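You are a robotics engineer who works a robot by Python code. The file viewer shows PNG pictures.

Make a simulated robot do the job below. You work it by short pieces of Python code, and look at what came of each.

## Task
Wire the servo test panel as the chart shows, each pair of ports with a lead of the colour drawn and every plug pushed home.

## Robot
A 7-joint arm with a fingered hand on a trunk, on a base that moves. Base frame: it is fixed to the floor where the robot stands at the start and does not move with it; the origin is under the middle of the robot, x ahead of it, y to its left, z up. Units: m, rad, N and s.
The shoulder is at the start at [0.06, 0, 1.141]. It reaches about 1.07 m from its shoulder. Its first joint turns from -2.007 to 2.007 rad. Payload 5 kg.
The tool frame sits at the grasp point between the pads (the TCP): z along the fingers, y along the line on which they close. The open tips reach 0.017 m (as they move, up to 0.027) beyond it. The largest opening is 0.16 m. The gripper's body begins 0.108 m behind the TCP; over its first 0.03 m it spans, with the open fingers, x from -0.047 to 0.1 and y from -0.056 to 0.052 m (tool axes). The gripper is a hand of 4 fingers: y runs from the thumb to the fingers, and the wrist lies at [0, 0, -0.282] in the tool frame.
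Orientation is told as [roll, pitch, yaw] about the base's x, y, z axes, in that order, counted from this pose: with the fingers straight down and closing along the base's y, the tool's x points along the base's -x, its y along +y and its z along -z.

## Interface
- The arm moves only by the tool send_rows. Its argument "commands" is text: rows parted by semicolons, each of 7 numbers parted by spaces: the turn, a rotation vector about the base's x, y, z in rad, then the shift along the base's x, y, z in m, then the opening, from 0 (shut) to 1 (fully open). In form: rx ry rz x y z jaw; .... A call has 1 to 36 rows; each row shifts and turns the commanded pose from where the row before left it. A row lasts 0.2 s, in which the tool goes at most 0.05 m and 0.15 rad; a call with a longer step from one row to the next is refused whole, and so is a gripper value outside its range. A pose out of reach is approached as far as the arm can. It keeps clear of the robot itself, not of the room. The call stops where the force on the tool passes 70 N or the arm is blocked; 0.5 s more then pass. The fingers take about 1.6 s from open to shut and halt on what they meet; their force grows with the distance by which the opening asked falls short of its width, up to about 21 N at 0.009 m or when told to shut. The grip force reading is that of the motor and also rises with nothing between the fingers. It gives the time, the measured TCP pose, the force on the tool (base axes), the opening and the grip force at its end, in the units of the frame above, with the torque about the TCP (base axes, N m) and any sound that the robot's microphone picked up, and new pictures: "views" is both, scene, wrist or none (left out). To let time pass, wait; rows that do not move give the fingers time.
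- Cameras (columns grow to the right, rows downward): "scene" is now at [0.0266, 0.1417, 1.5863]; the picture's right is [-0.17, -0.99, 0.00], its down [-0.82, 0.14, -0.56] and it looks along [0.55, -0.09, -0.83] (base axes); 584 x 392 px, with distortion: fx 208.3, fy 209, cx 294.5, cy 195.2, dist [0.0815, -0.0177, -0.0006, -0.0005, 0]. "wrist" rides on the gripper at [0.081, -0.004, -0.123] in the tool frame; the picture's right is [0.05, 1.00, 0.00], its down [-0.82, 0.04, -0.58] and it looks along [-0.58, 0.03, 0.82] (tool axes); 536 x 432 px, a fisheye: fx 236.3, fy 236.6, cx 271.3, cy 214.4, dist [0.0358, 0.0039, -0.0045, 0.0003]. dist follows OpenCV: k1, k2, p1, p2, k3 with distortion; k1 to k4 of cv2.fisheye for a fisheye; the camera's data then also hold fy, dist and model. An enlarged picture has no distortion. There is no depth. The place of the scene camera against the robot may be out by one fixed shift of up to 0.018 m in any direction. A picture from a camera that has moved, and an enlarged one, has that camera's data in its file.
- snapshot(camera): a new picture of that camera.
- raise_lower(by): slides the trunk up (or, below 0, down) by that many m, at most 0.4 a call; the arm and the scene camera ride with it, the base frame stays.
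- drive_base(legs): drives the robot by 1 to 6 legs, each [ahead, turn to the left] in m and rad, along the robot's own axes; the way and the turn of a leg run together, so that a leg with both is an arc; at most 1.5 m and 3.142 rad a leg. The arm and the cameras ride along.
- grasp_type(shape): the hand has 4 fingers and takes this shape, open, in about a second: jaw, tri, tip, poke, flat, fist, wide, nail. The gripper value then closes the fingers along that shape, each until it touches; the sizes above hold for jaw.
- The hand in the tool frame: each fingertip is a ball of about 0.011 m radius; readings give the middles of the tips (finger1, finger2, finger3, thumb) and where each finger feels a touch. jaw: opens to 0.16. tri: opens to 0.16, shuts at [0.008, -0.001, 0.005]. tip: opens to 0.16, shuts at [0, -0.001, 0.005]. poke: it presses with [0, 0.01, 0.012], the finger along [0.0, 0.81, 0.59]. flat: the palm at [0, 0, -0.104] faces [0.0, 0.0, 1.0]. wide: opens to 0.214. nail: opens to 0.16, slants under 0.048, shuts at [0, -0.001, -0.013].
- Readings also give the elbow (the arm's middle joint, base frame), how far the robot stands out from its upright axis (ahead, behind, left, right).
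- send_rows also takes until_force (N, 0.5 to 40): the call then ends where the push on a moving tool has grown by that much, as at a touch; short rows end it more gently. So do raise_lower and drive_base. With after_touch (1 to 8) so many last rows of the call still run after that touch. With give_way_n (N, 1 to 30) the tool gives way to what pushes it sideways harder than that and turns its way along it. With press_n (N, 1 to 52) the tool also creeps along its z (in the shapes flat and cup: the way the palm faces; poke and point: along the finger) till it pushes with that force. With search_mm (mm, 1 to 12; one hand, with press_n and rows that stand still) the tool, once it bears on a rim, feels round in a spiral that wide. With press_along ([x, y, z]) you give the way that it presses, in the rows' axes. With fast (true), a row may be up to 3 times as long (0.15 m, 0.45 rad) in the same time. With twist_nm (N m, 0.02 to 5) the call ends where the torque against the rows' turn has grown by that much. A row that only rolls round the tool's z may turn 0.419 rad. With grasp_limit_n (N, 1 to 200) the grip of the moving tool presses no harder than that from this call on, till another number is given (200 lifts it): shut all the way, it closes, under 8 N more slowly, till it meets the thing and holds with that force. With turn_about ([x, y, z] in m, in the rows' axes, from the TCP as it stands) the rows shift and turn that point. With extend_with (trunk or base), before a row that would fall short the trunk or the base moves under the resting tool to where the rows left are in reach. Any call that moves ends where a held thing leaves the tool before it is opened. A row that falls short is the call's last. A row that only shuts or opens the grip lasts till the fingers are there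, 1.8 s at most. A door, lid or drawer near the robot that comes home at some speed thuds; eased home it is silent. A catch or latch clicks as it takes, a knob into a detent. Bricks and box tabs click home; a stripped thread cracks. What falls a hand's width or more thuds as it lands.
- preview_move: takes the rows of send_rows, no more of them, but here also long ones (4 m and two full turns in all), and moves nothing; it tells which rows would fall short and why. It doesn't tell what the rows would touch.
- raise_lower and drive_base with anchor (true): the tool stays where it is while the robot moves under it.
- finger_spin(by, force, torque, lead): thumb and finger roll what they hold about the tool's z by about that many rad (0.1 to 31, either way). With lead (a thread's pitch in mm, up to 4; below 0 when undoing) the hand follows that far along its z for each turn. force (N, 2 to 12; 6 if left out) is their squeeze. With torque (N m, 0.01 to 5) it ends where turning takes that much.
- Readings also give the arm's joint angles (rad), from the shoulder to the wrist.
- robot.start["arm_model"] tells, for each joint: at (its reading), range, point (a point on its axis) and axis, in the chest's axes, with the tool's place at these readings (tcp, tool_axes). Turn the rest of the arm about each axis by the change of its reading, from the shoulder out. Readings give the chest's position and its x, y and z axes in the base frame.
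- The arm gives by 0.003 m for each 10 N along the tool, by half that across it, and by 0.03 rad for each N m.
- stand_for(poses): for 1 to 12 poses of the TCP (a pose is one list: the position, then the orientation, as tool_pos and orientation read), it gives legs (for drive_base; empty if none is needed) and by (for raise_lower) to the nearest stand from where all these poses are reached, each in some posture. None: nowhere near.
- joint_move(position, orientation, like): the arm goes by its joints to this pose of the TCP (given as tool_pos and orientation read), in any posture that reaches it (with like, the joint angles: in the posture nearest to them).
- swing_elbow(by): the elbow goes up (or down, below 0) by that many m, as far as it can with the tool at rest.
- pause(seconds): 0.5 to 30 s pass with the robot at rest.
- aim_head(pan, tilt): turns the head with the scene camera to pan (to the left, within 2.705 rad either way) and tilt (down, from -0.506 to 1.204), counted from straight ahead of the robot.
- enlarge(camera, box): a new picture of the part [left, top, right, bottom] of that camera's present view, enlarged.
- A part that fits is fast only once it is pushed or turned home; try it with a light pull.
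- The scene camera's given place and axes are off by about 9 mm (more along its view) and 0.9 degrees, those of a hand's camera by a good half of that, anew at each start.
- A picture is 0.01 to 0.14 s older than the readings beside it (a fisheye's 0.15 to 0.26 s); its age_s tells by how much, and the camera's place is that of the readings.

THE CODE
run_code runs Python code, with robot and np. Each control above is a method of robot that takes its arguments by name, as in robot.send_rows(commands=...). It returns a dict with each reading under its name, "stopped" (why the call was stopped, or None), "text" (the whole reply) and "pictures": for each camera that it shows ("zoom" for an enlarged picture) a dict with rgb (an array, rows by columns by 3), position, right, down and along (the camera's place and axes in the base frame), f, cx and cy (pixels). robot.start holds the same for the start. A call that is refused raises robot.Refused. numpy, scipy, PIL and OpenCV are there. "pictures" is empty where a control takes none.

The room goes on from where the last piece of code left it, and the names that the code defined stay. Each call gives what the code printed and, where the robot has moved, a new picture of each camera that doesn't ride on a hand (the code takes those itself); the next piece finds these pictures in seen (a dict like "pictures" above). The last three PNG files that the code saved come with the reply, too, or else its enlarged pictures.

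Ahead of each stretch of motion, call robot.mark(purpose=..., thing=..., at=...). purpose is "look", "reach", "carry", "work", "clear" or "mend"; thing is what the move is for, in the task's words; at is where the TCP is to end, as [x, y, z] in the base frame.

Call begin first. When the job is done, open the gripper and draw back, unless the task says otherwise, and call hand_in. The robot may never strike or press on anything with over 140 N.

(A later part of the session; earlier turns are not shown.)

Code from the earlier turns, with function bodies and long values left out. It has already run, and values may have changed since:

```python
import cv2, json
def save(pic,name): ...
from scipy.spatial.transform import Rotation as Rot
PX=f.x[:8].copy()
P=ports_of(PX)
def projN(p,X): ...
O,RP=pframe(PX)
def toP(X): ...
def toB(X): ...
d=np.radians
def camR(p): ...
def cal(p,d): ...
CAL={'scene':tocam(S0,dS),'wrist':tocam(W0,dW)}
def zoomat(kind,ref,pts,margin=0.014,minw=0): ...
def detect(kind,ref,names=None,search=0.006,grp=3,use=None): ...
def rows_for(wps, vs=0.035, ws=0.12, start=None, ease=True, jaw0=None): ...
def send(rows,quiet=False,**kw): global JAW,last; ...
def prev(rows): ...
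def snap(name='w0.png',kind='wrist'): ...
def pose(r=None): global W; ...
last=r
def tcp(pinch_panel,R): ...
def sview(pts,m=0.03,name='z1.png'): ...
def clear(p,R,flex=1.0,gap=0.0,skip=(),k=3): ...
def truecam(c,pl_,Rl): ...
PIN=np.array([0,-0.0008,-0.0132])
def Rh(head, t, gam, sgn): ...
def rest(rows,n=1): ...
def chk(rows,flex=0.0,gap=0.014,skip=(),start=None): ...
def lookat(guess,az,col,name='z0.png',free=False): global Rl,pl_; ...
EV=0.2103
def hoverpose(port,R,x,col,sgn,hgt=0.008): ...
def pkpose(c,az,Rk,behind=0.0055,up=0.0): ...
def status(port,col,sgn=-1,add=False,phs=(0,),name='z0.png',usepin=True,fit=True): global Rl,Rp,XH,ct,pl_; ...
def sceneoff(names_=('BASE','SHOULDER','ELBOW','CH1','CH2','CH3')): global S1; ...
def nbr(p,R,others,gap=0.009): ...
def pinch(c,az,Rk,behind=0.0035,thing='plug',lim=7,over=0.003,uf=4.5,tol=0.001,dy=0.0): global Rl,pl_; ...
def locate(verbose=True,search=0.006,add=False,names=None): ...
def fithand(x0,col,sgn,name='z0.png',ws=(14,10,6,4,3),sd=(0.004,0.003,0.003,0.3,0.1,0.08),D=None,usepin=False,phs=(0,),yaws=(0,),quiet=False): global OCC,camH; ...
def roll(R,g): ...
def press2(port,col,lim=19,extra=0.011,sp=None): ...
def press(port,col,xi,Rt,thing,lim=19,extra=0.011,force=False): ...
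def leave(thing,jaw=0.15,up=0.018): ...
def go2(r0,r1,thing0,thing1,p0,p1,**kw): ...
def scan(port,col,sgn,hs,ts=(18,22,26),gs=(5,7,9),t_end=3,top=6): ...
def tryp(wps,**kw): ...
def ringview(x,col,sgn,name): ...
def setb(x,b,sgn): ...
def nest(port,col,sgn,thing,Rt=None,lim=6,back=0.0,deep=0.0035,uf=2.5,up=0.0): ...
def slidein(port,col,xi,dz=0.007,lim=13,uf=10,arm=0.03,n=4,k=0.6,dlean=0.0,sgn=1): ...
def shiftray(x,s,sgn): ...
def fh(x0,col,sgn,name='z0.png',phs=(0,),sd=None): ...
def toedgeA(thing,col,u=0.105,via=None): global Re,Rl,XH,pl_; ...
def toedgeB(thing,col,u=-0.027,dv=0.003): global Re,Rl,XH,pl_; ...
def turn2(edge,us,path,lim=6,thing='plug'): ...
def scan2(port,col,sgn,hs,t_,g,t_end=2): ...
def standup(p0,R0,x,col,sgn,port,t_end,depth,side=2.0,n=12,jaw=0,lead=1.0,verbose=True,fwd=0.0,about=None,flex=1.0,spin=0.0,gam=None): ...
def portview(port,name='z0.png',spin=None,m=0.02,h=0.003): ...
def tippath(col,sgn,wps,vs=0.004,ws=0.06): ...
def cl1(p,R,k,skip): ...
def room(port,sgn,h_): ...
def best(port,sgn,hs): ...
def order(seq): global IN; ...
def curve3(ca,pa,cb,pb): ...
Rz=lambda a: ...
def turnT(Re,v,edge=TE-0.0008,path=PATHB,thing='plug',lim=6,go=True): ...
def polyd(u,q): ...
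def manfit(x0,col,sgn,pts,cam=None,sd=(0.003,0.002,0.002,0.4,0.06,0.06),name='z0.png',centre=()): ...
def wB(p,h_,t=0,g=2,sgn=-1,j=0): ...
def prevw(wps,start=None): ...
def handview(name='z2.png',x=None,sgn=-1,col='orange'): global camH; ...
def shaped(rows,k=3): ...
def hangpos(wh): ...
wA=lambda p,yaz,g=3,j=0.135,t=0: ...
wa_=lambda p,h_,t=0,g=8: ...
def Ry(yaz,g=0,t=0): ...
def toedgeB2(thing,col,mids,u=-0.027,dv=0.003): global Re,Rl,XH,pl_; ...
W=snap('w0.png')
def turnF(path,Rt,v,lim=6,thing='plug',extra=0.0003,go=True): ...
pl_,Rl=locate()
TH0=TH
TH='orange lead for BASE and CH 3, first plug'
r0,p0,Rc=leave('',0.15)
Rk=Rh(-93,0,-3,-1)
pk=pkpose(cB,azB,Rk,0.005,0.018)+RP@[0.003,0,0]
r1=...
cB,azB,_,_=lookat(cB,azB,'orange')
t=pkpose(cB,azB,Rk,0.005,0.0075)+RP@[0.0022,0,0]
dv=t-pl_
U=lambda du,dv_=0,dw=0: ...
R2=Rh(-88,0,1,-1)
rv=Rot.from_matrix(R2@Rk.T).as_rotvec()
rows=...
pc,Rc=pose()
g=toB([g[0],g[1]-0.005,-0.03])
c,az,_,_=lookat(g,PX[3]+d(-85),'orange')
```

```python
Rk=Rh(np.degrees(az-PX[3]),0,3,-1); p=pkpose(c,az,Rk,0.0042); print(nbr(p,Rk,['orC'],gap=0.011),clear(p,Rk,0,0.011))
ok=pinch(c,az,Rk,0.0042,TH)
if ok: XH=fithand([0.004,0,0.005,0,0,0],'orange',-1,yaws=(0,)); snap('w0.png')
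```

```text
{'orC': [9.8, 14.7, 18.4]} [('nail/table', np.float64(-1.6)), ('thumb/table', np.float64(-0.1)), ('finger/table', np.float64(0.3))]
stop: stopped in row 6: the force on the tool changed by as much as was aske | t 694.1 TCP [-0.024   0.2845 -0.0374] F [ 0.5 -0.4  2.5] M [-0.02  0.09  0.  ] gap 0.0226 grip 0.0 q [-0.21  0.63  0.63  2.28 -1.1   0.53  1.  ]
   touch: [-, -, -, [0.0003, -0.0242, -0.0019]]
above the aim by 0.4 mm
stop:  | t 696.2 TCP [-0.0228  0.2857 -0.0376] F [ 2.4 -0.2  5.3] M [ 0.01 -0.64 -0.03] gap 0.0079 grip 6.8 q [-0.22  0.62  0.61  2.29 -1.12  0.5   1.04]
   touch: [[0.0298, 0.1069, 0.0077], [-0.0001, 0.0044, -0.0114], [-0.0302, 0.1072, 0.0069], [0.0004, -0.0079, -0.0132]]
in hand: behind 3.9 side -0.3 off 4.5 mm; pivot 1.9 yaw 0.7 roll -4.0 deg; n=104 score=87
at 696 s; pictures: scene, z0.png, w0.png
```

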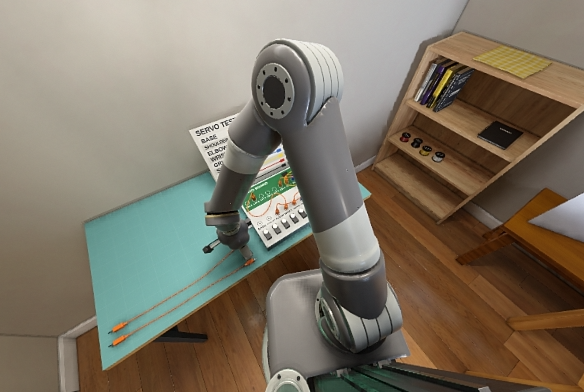

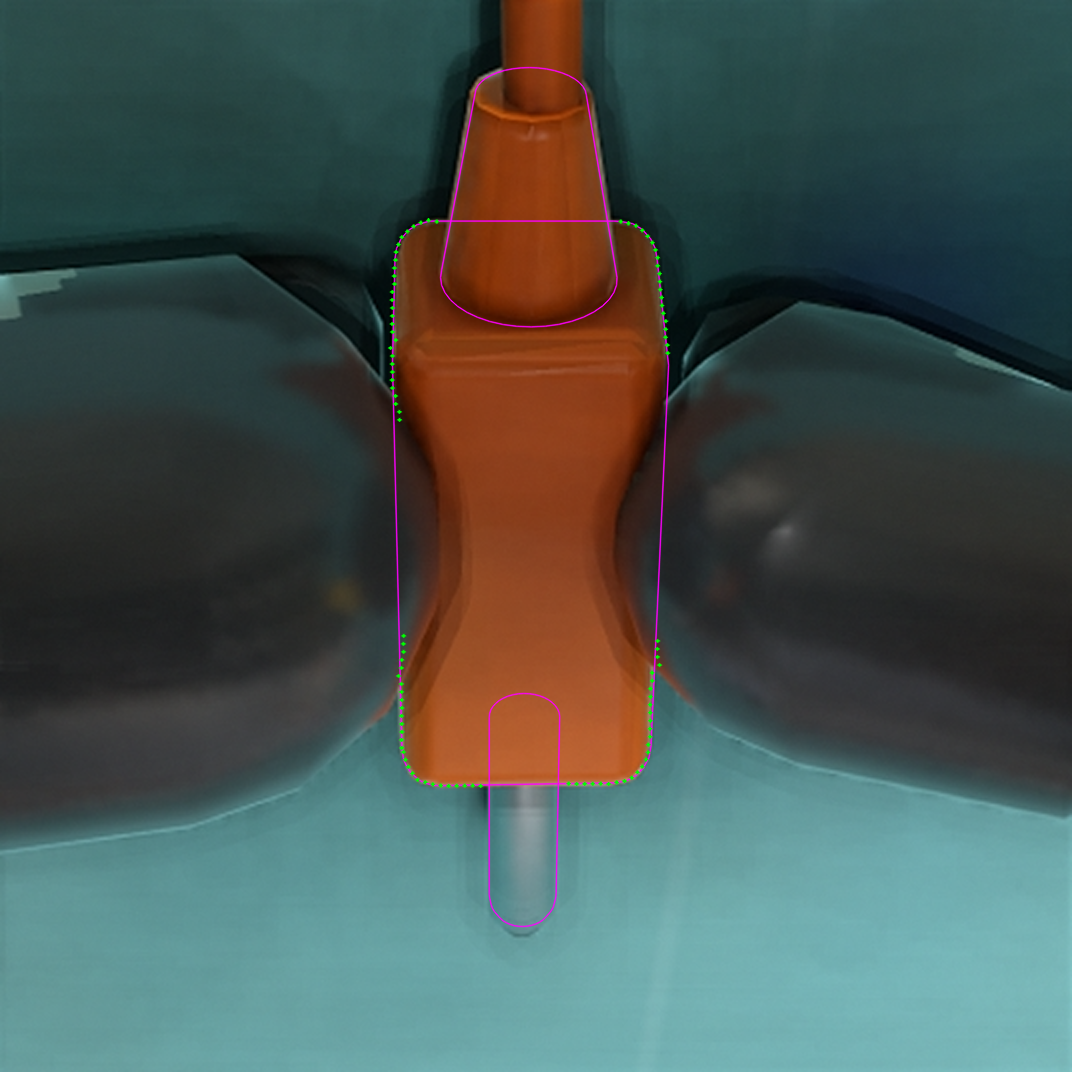

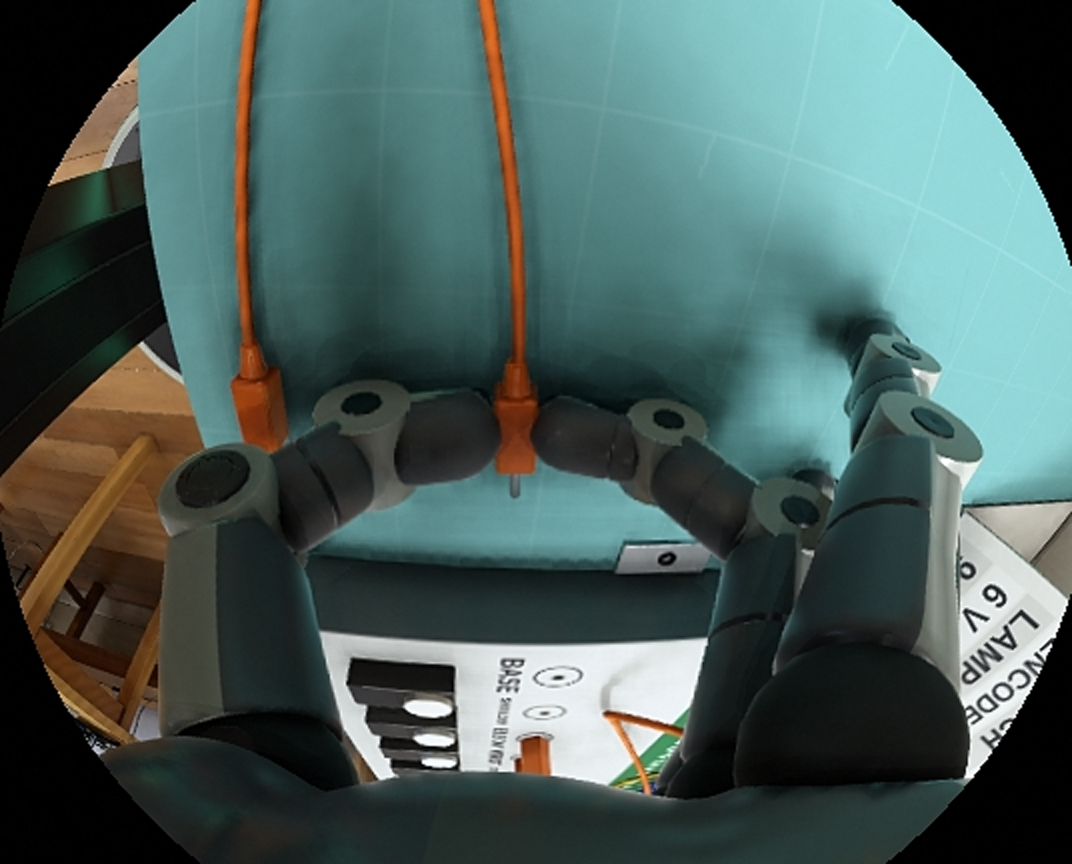

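```python
toedgeB2(TH,'orange',[([0.02,0.2,0.085],0.55),([-0.02,0.2,0.062],0.9)])
```

```text
n 29 clear [('outer+1/table', 0.9), ('nail/panel', 6.9), ('nail/panel', 15.2)] end nail/panel 6.9
stop:  | t 702.3 TCP [-0.0285  0.2235  0.0031] F [ 0.3  0.3 -0.1] M [ 0.03 -0.01 -0.02] gap 0.0078 grip 7.0 q [ 0.38  0.92  1.18  2.22 -1.38  1.13 -2.36]
   mean force: [-0.09, 0.03, 0.03] | touch: [-, [-0.0002, 0.0048, -0.0121], -, [0.0, -0.0067, -0.0134]]
in hand: behind 4.5 side -0.2 off 6.0 mm; pivot 0.7 yaw -0.2 roll -2.3 deg; n=100 score=92
rings 3 shift [ 1.1 -2.9 -1.2] rot [-2.4 -0.3 -1.1] rms 0.7
[-0.02566118  0.22120532  0.01565524]
at 702 s; pictures: scene, z0.png, z1.png
```

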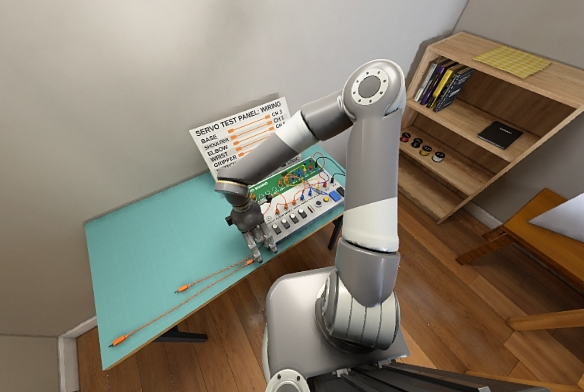

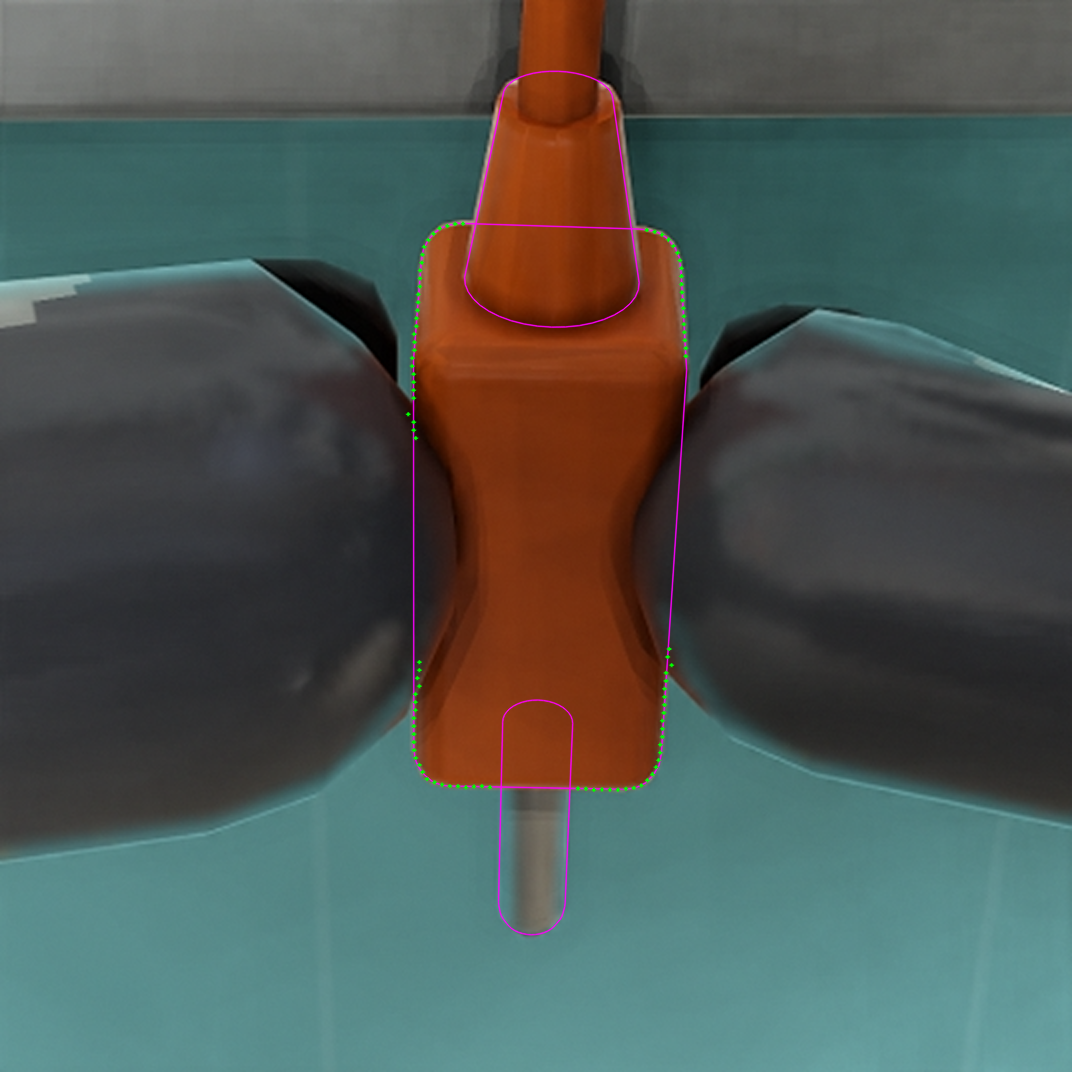

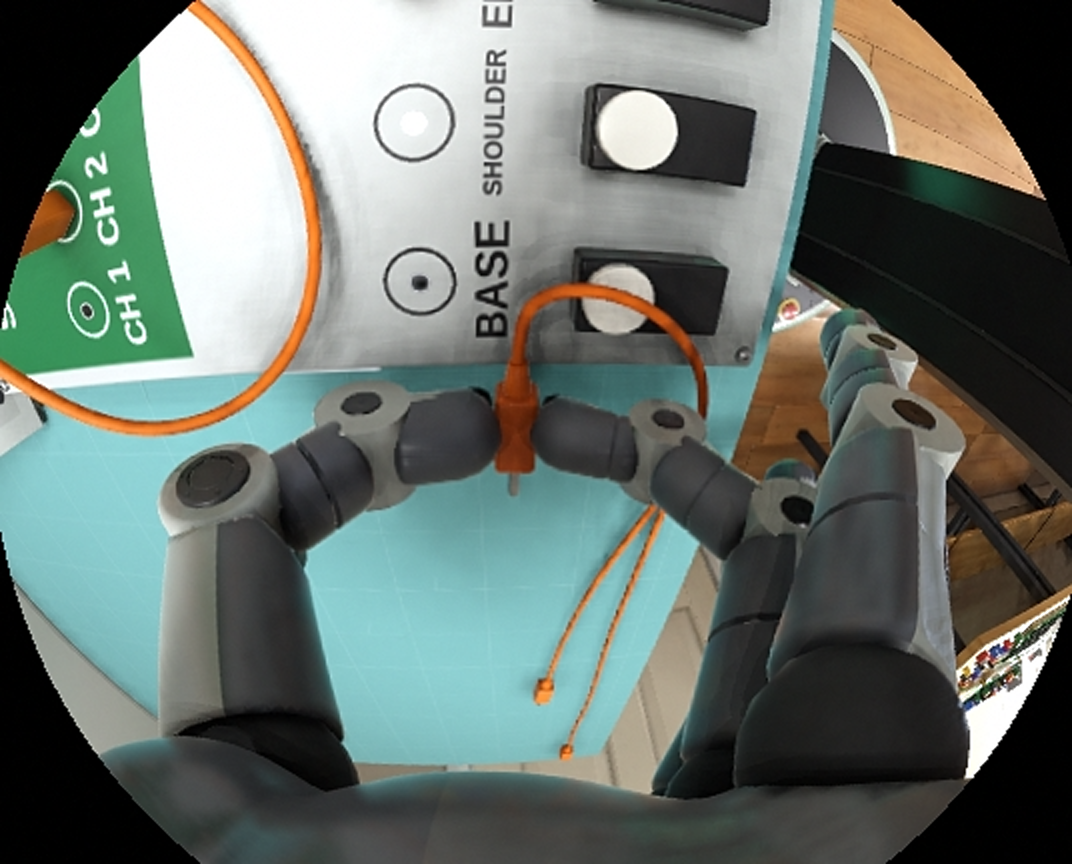

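```python
def edgeview(name='z1.png',u0=-0.06,u1=0.02):
    cam=truecam(cal(zoomat('wrist',W,[toB([u0,0.21,0]),toB([u1,0.21,0]),P['BASE']],0.012),CAL['wrist']),pl_,Rl)
    im=cv2.resize(cam['rgb'],None,fx=2,fy=2,interpolation=cv2.INTER_CUBIC).copy()
    X=[toB([u,0.2095,0]) for u in np.arange(-0.102,0.1,0.002)]+[P['BASE']+0.0088*np.array([np.cos(a),np.sin(a),0]) for a in np.linspace(0,6.28,24)]+[P['BASE']]
    for q in projN(cam,np.array(X)): cv2.circle(im,tuple(np.round(q*2+0.5).astype(int)),1,(255,0,255),-1)
    save(im,name)
edgeview()
```

```text
at 702 s; pictures: z1.png
```

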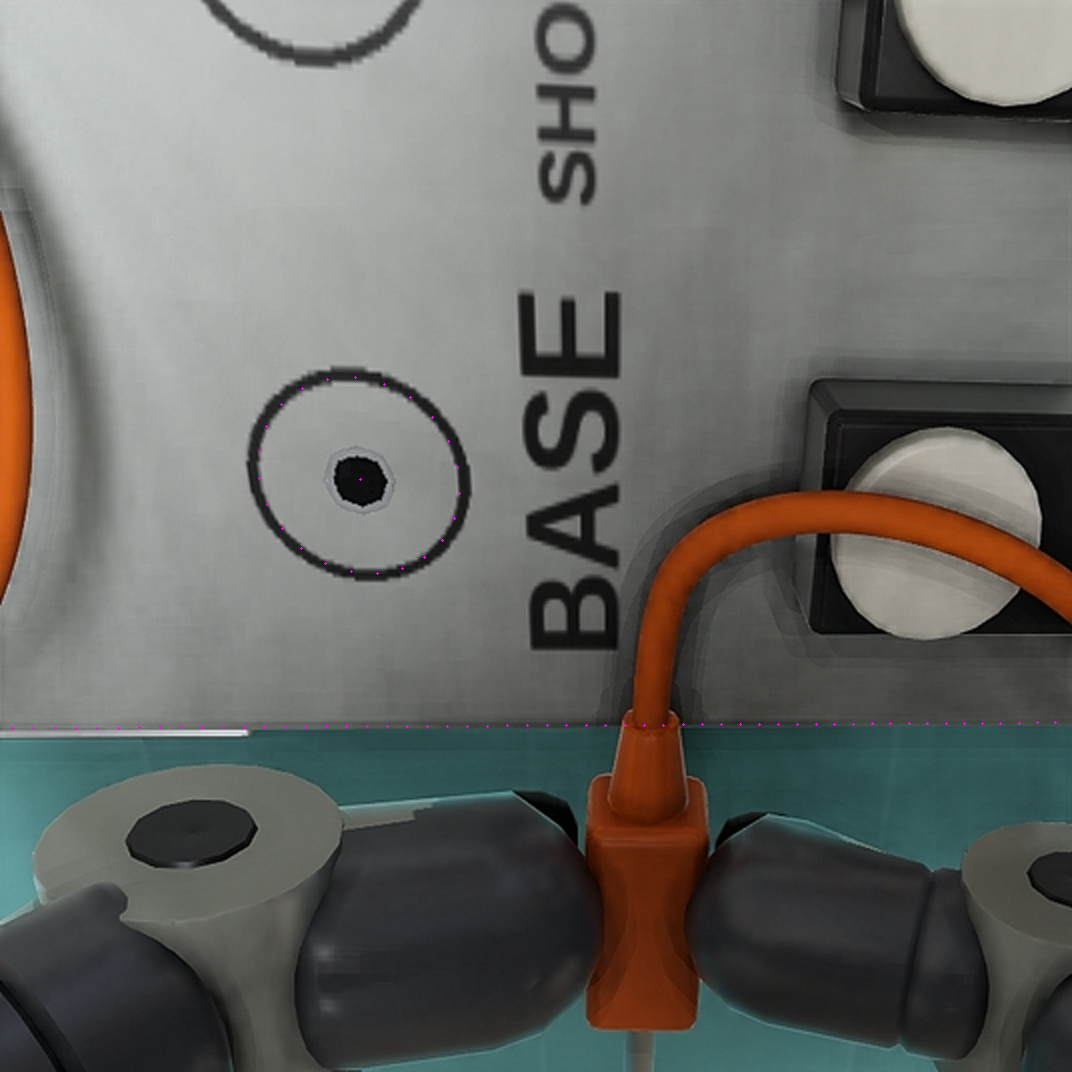

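```python
PB2=((0.0113,0.0120),(0.0122,0.0085),(0.0134,0.005),(0.0142,0.0012),(0.0145,-0.0022),(0.0147,-0.0052))
turn2(EV-0.0008,np.linspace(-0.0258,-0.029,6),PB2,thing=TH)
pl_,Rl=locate(); print(toP(pl_+Rl@PIN))
x=XH.copy(); x[3]=d(46); x[2]=0.0055; handview('z2.png',x=x); snap('w0.png')
```

```text
n 8 clear [('thumb/panel', -1.1), ('thumb/panel', -0.6), ('thumb/panel', -0.3)] end thumb/panel -0.1
stop:  | t 704.2 TCP [-0.0321  0.2268 -0.0169] F [0.5 1.8 0.7] M [-0.04 -0.01  0.01] gap 0.0063 grip 5.8 q [ 0.34  0.95  1.13  2.23 -1.42  1.09 -2.31]
   mean force: [0.03, 1.13, 0.56] | touch: [-, [0.0013, 0.0046, -0.0107], -, [0.0001, -0.0083, -0.012]]
rings 2 shift [ 0.1 -2.7 -1.2] rot [-1.8 -0.4 -0.2] rms 0.67
[-0.02931202  0.22416523 -0.00474503]
at 704 s; pictures: scene, z2.png, w0.png
```

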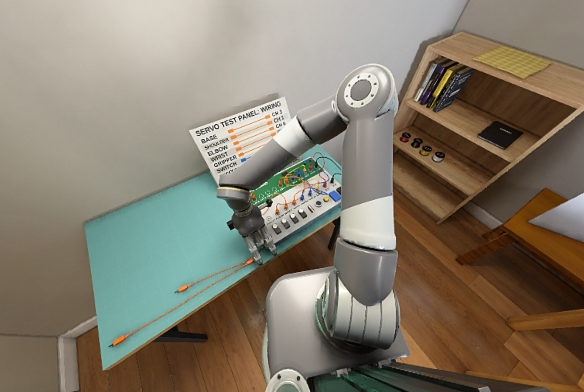

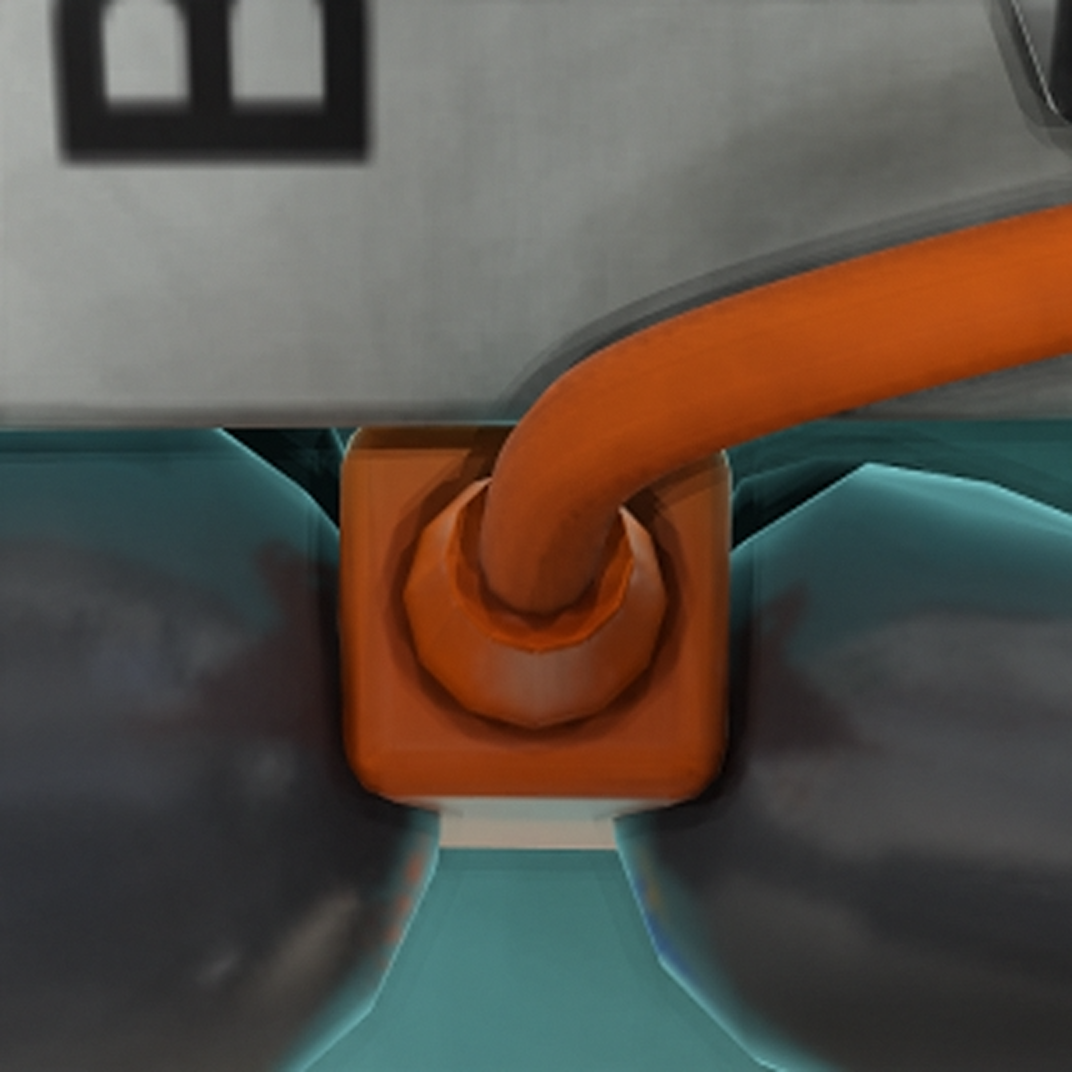

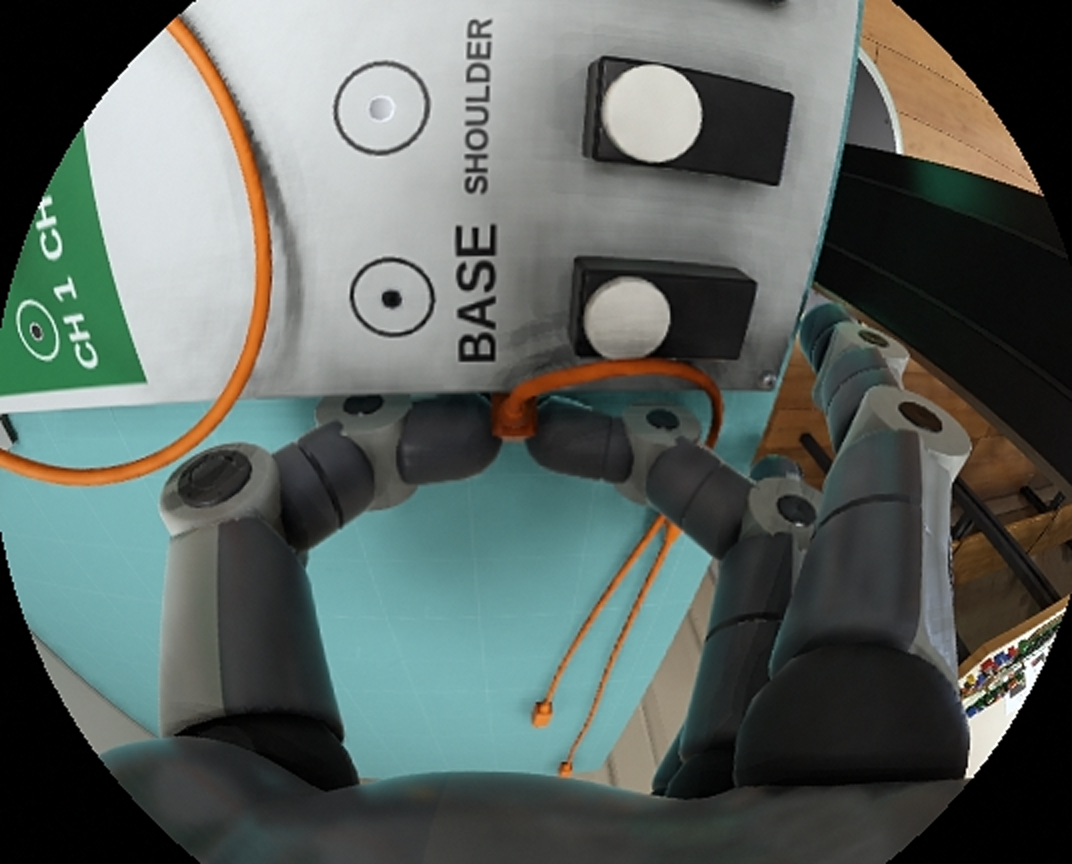

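```python
x=manfit(x,'orange',-1,[(0,341,520),(0,342,620),(0,344,730),(0,732,500),(0,730,620),(0,727,730),(0,430,798),(0,540,798),(0,650,799)],centre=[(-0.021,541,560),(-0.013,537,597)])
XH=setb(x,x[0]-0.0004,-1); print(XH[:3]*1000,np.degrees(XH[3:]))
scan2('CH3','orange',-1,(40,45,50,55,60,65,70),27,10)
```

```text
in hand: behind 5.5 side -0.8 off 4.1 mm; pivot 52.1 yaw -2.1 roll -2.2 deg [ 1.2  0.3 -1.1  1.   0.4 -0.8 -0.4 -0.7 -0.3 -0.1  3.3  0.2 -4.9  0.3
 -0.3 -0.7  0.3 -0.6  0. ]
set [ 5.1 -0.8  4. ]
[ 5.12867368 -0.80969748  4.03708997] [52.14041812 -2.14357475 -2.24048591]
40 nest [('finger/CH2', 7.1), ('outer-1/panel', 7.6)] in [('finger/CH2', -1.0), ('outer-1/panel', 0.4)] open [('finger/CH2', -1.1)] [('finger/CH2', -1.1)] press [('finger/CH2', 5.5)]
45 nest [('outer-1/panel', 7.6), ('finger/CH2', 9.0)] in [('outer-1/panel', 0.2), ('finger/CH2', 1.2)] open [('finger/CH2', 1.1)] [('finger/CH2', 1.1)] press [('finger/CH2', 7.0)]
50 nest [('outer-1/panel', 7.6), ('finger/CH2', 10.4)] in [('outer-1/panel', 0.2), ('outer+1/panel', 2.2)] open [('finger/CH2', 3.0)] [('finger/CH2', 3.0)] press [('finger/CH2', 8.5)]
55 nest [('outer-1/panel', 7.6), ('finger/CH2', 11.7)] in [('outer-1/panel', 0.2), ('outer+1/panel', 2.2)] open [('finger/CH2', 4.7)] [('finger/CH2', 4.7)] press [('outer+1/panel', 8.9)]
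60 nest [('outer-1/panel', 7.6), ('finger/CH2', 13.0)] in [('outer-1/panel', 0.2), ('outer+1/panel', 2.2)] open [('finger/CH2', 6.5)] [('finger/CH2', 6.5)] press [('outer+1/panel', 8.9)]
65 nest [('outer-1/panel', 7.6), ('outer+1/ELBOW', 13.4)] in [('outer-1/panel', 0.2), ('outer+1/panel', 2.2)] open [('finger/CH2', 8.3)] [('finger/CH2', 8.3)] press [('outer+1/panel', 8.9)]
70 nest [('outer-1/panel', 7.6), ('outer+1/ELBOW', 8.0)] in [('outer-1/panel', 0.2), ('outer+1/panel', 2.2)] open [('nail/panel', 9.8)] [('outer+1/ELBOW', 7.5)] press [('outer+1/ELBOW', 4.2)]
at 704 s; pictures: z0.png
```

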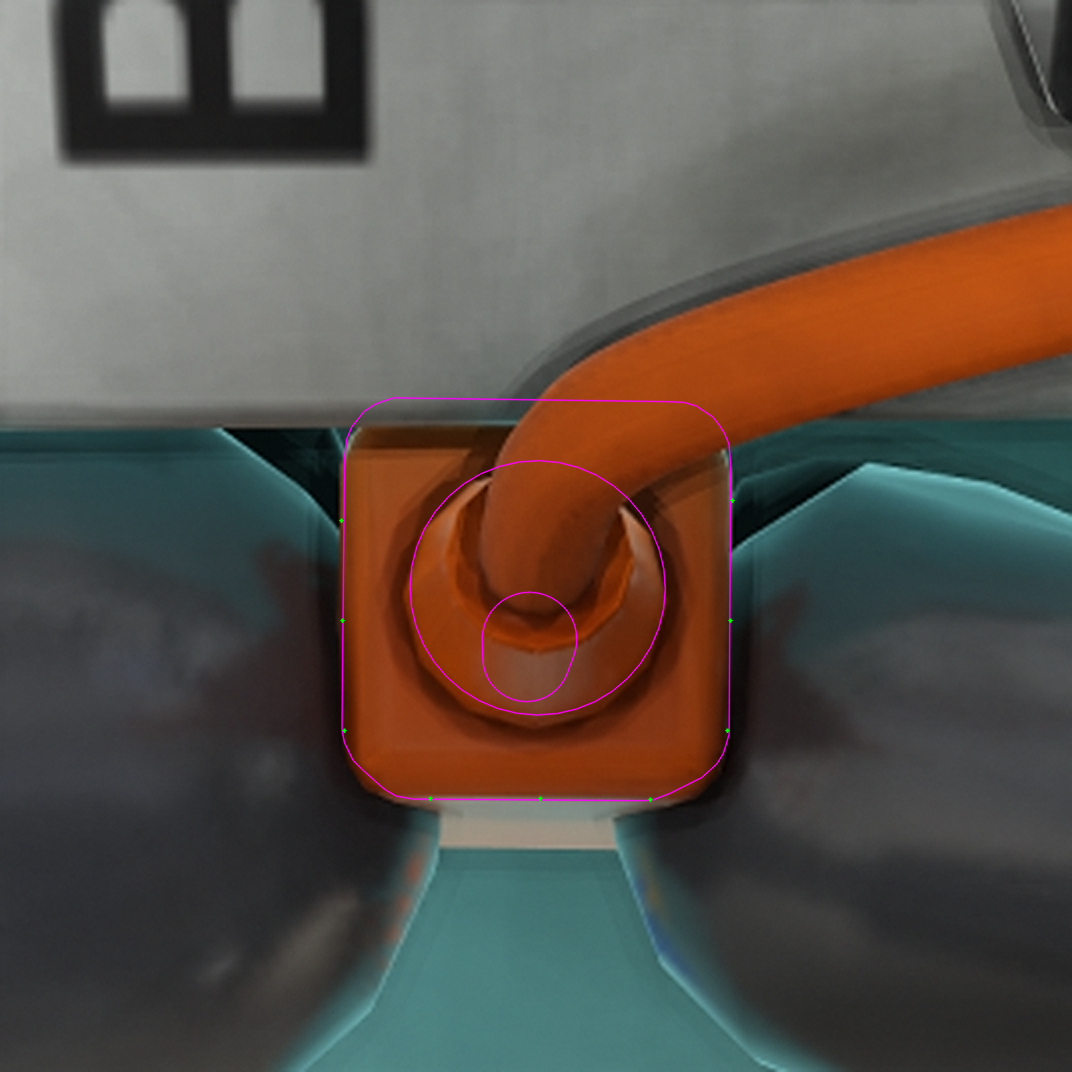

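```python
x=manfit(XH,'orange',-1,[(0,341,520),(0,342,620),(0,344,730),(0,732,500),(0,730,620),(0,727,730),(0,460,848),(0,540,848),(0,600,848)],centre=[(-0.021,541,560),(-0.013,537,597)])
XH=setb(x,x[0]-0.0004,-1)
port='CH3'; head=58
pc,Rc=pose(); pp=toP(pc+Rc@PIN)
Rp=Rh(head,27,10,-1); ph=hoverpose(port,Rp,XH,'orange',-1,0.016); php=toP(ph+Rp@PIN); print(php)
ra=rows_for([(tcp(pp+[0,0.003,0.002],Rc),Rc,0),(tcp(pp+[0,0.003,0.024],Rc),Rc,0)],vs=0.01,ease=False); st=(tcp(pp+[0,0.003,0.024],Rc),Rc)
wps=[wB([-0.015,0.215,0.08],85,5,9),wB([0.05,0.16,0.135],70,18,10),wB([0.1,0.115,0.115],60,26,10),wB(php+[-0.002,-0.002,0.028],head,27,10),(ph,Rp,0)]
rb=rows_for(wps,vs=0.026,ws=0.1,start=st); rows=rest(np.r_[ra,rb],2); print(len(rows)); prev(rows); chk(rows,flex=1,gap=0)
```

```text
in hand: behind 5.2 side -0.8 off 3.3 mm; pivot 48.6 yaw -2.0 roll -2.5 deg [ 1.1  0.2 -1.4  1.2  0.2 -1.3  0.2  0.  -0.1 -0.   0.   0.2  0.   0.
  0.  -0.4 -0.2  0.  -0.1]
set [ 4.8 -0.8  3.2]
[0.11426016 0.11103264 0.04569885]
19
every row is in reach
fingertips at the last pose, as now bent (base frame): [[0.603, -0.043, 0.916], [0.691, -0.033, 0.903], [0.612, 0.01, 0.889], [0.718, -0.041, 0.899]]
n 19 clear [('thumb/panel', 5.6), ('thumb/panel', 7.3), ('nail/panel', 13.8)] end finger/CH2 21.6
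at 704 s; pictures: scene, z0.png
```

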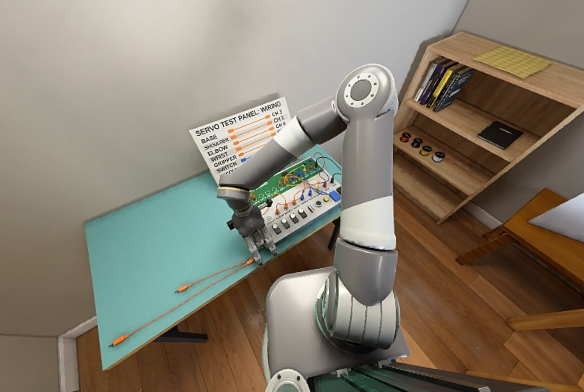

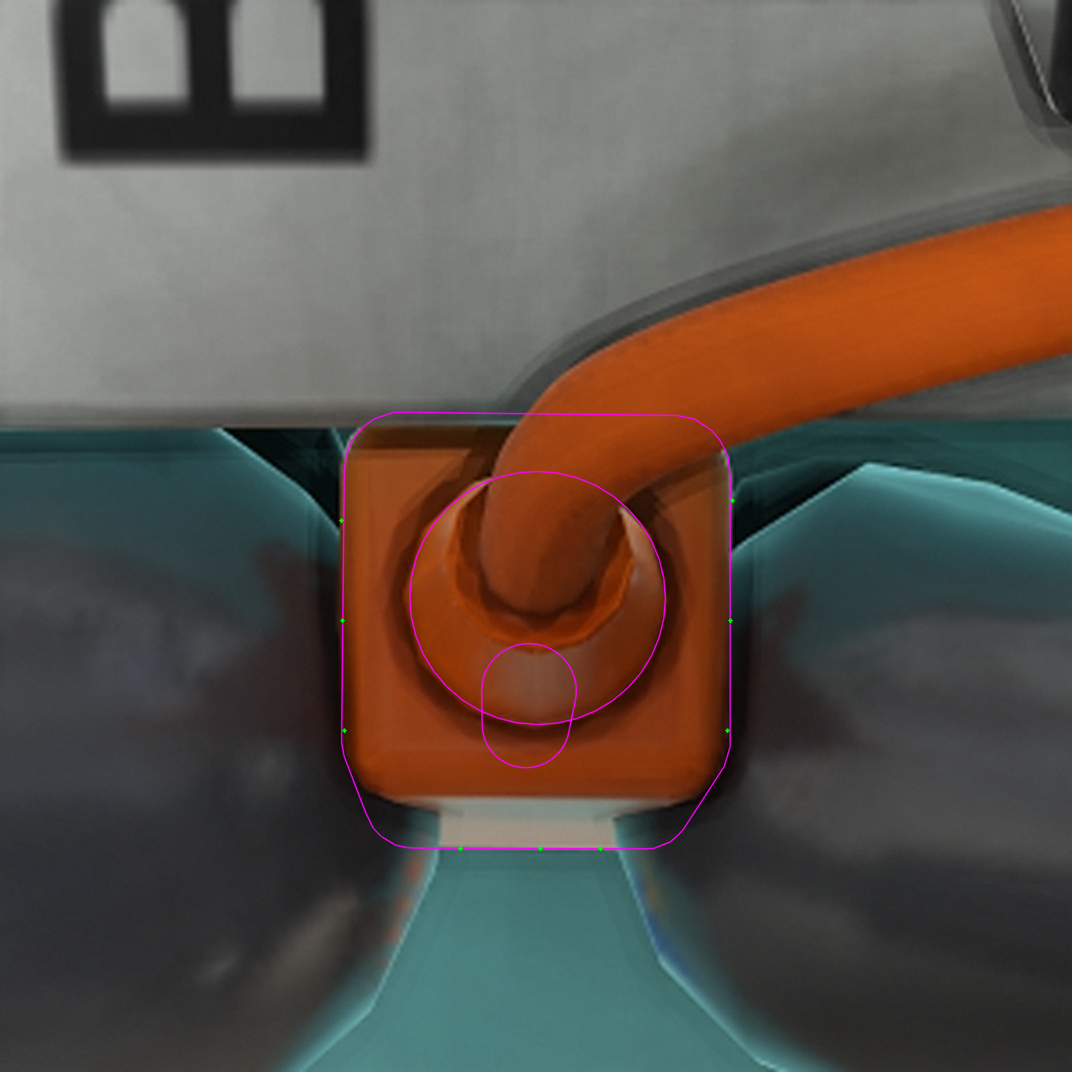

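```python
robot.mark(purpose='carry',thing=TH,at=list(ph))
send(rows,grasp_limit_n=7); pl_,Rl=locate(); handview('z2.png'); snap('w0.png'); portview(port)
```

```text
stop:  | t 708.2 TCP [0.109  0.106  0.0323] F [-0.3 -0.  -0.1] M [0.02 0.03 0.01] gap 0.006 grip 7.3 q [ 0.04  1.01  0.82  1.5  -1.44  1.81 -2.59]
   mean force: [0.15, 0.15, -0.2] | touch: [-, [0.0002, 0.0042, -0.0107], -, [-0.001, -0.0081, -0.0102]]
rings 8 shift [ 0.2 -5.1 -0.5] rot [-3.1  1.1 -1.8] rms 0.84
at 708 s; pictures: scene, z2.png, w0.png, z0.png
```

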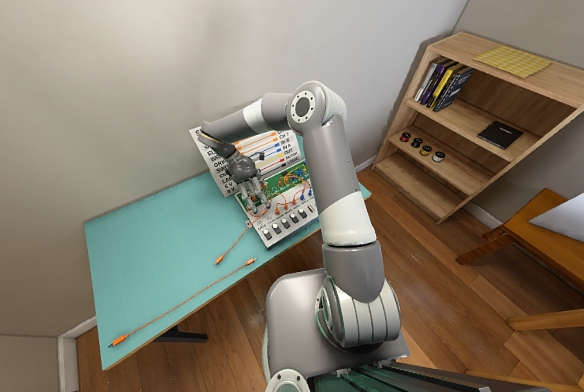

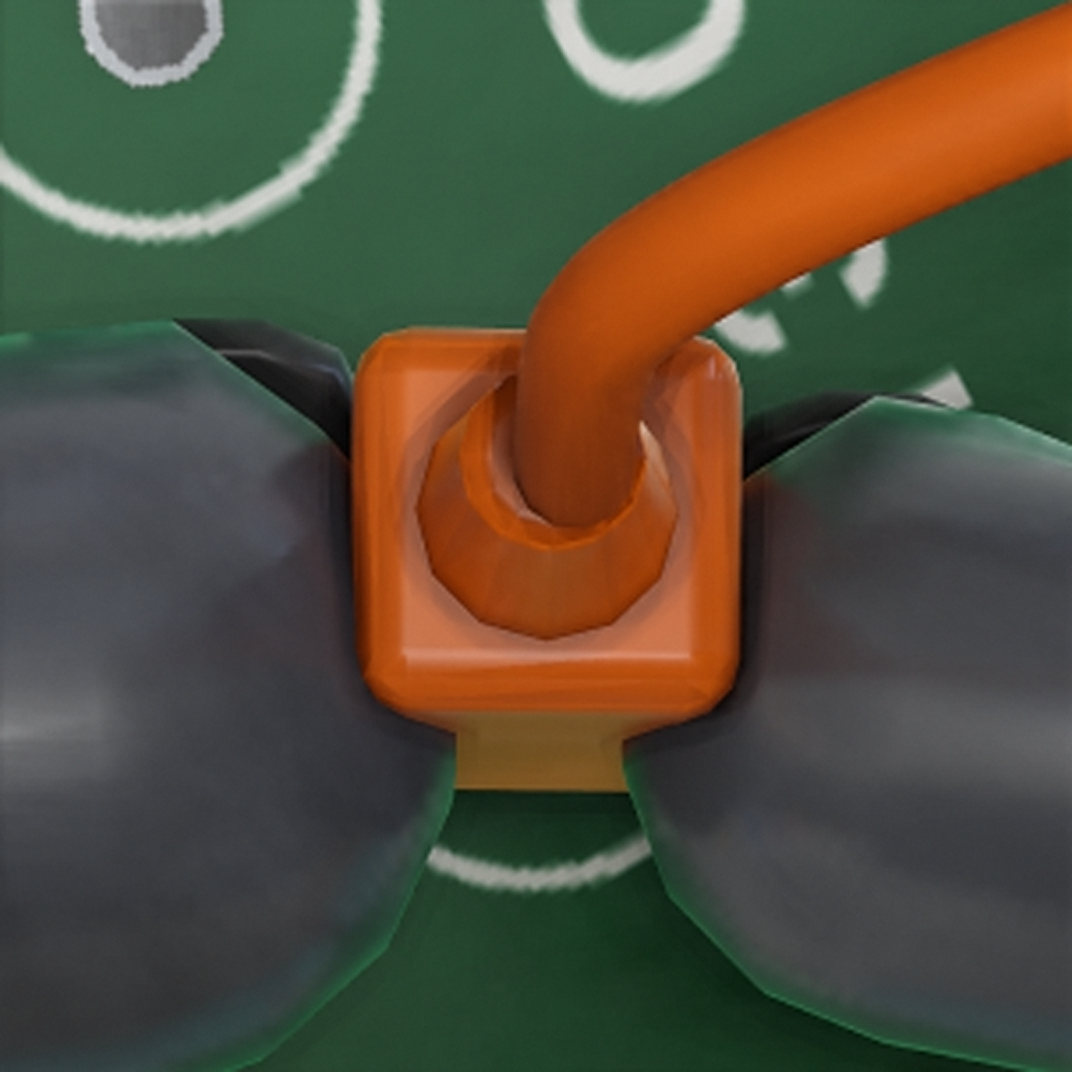

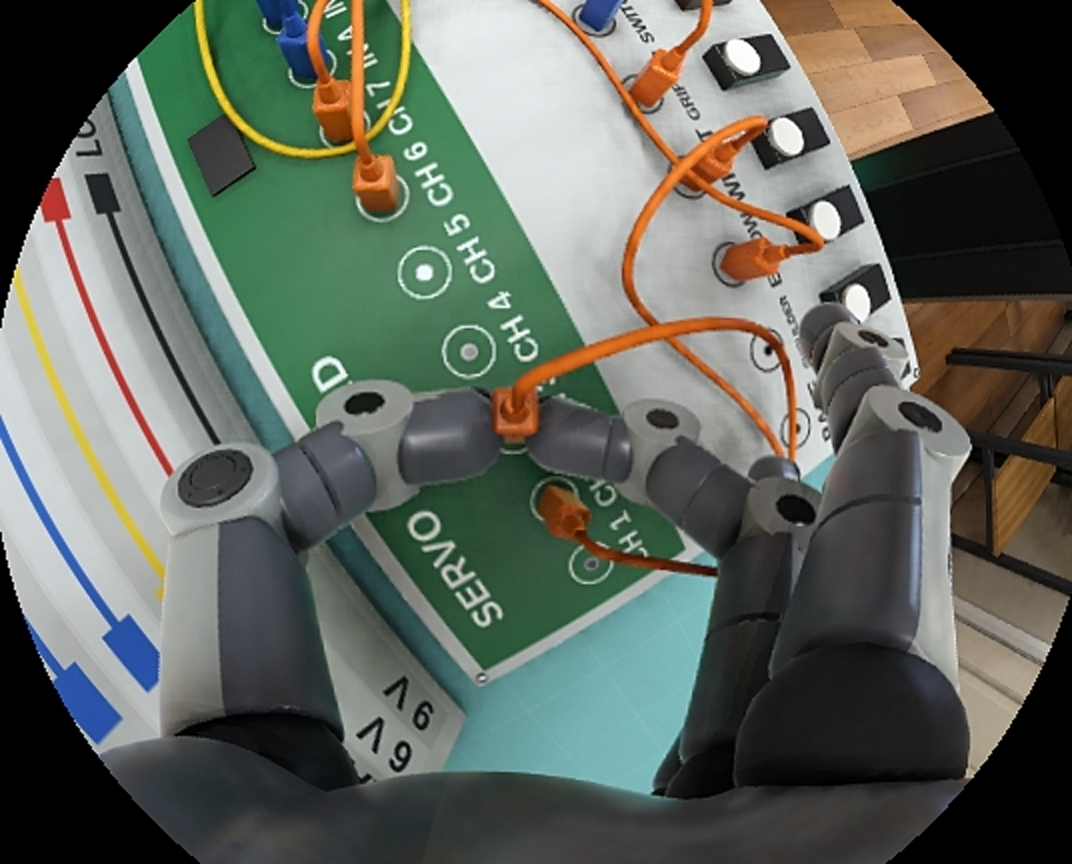

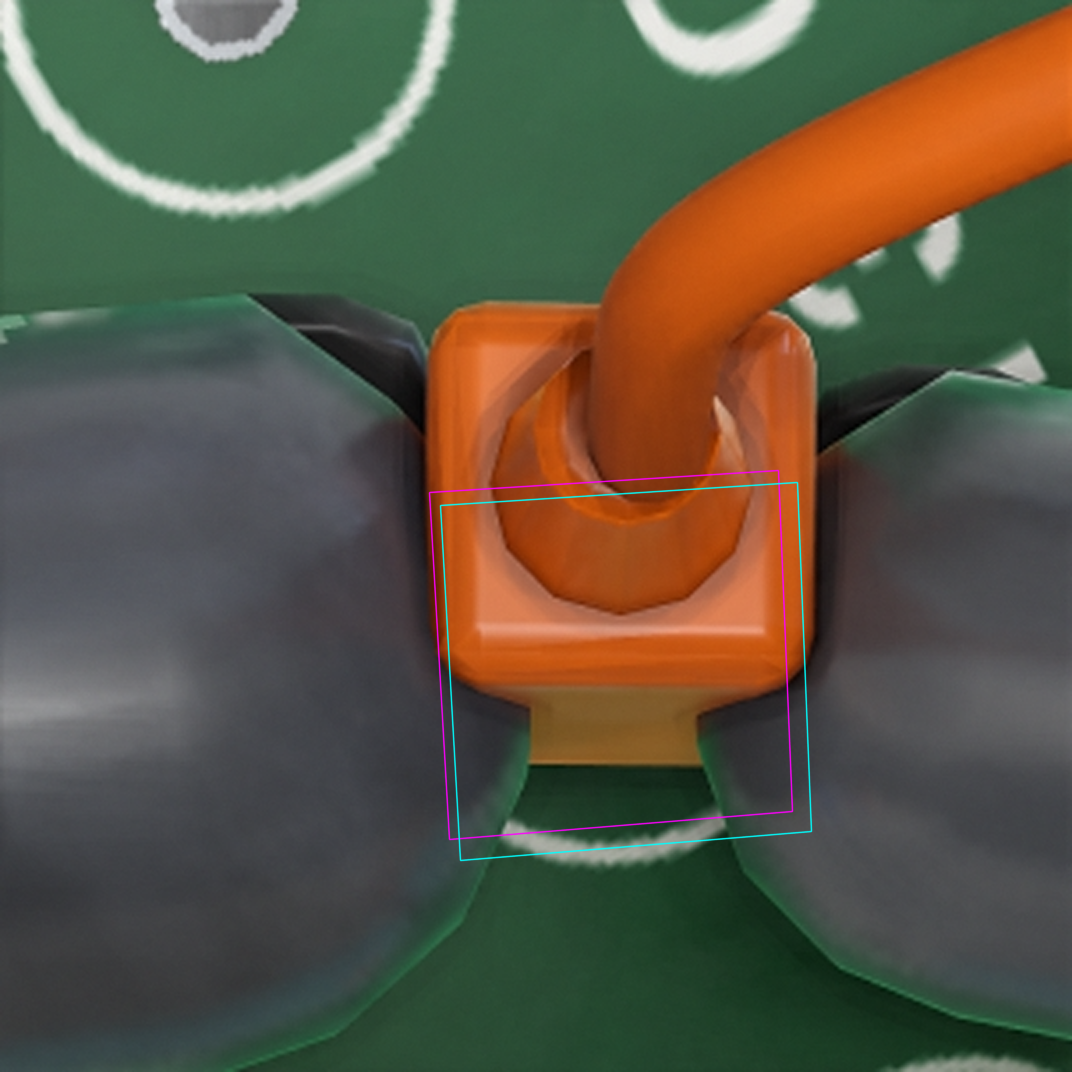

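```python
handview('z2.png')
x=manfit(XH,'orange',-1,[(0,352,400),(0,353,520),(0,356,650),(0,742,400),(0,742,520),(0,740,660),(0,420,329),(0,500,329),(0,470,789),(0,540,790),(0,610,791)],centre=[(-0.021,553,458),(-0.013,548.5,509)])
XH=setb(x,x[0]-0.0004,-1); status(port,'orange',-1,fit=False)
o=detect('wrist',W,search=0.008,grp=2); c_=truecam(cal(W,CAL['wrist']),pl_,Rl)
for n_,v in o.items():
    dvec=camR(c_)@v[0]; t_=(P[n_][2]-c_['position'][2])/dvec[2]; print(n_,((c_['position']+t_*dvec-P[n_])@RP*1000).round(2))
```

```text
in hand: behind 4.9 side -0.6 off 3.7 mm; pivot 46.3 yaw -1.9 roll -3.1 deg [ 1.   0.5 -1.1  1.2  0.4 -1.1 -0.4 -0.3 -0.8 -0.1  0.6 -0.1  0.3  0.2
 -0.1  0.   0.1  0.3 -0.1  0.  -0.2]
set [ 4.5 -0.6  3.7]
rings 9 shift [ 0.2 -5.2 -0.5] rot [-2.4  1.3 -1.9] rms 0.8
tip centre - hole (mm) [ 0.77 -3.16 15.74] axis [ 0.036  0.319 -0.947] off vertical 18.7 [('outer-1/panel', 22.8), ('finger/CH2', 24.3), ('outer+1/ELBOW', 26.2)]
BASE [ 0.06 -0.05  0.  ]
SHOULDER [-0.02 -0.03  0.  ]
ELBOW [0.05 0.07 0.  ]
CH1 [-0.07  0.07  0.  ]
CH2 [-0.01  0.19  0.  ]
CH4 [-0.02  0.06  0.  ]
CH5 [-0.    0.05  0.  ]
CH6 [-0.01 -0.03  0.  ]
INA [-0.01 -0.06  0.  ]
at 708 s; pictures: z2.png, z0.png
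```

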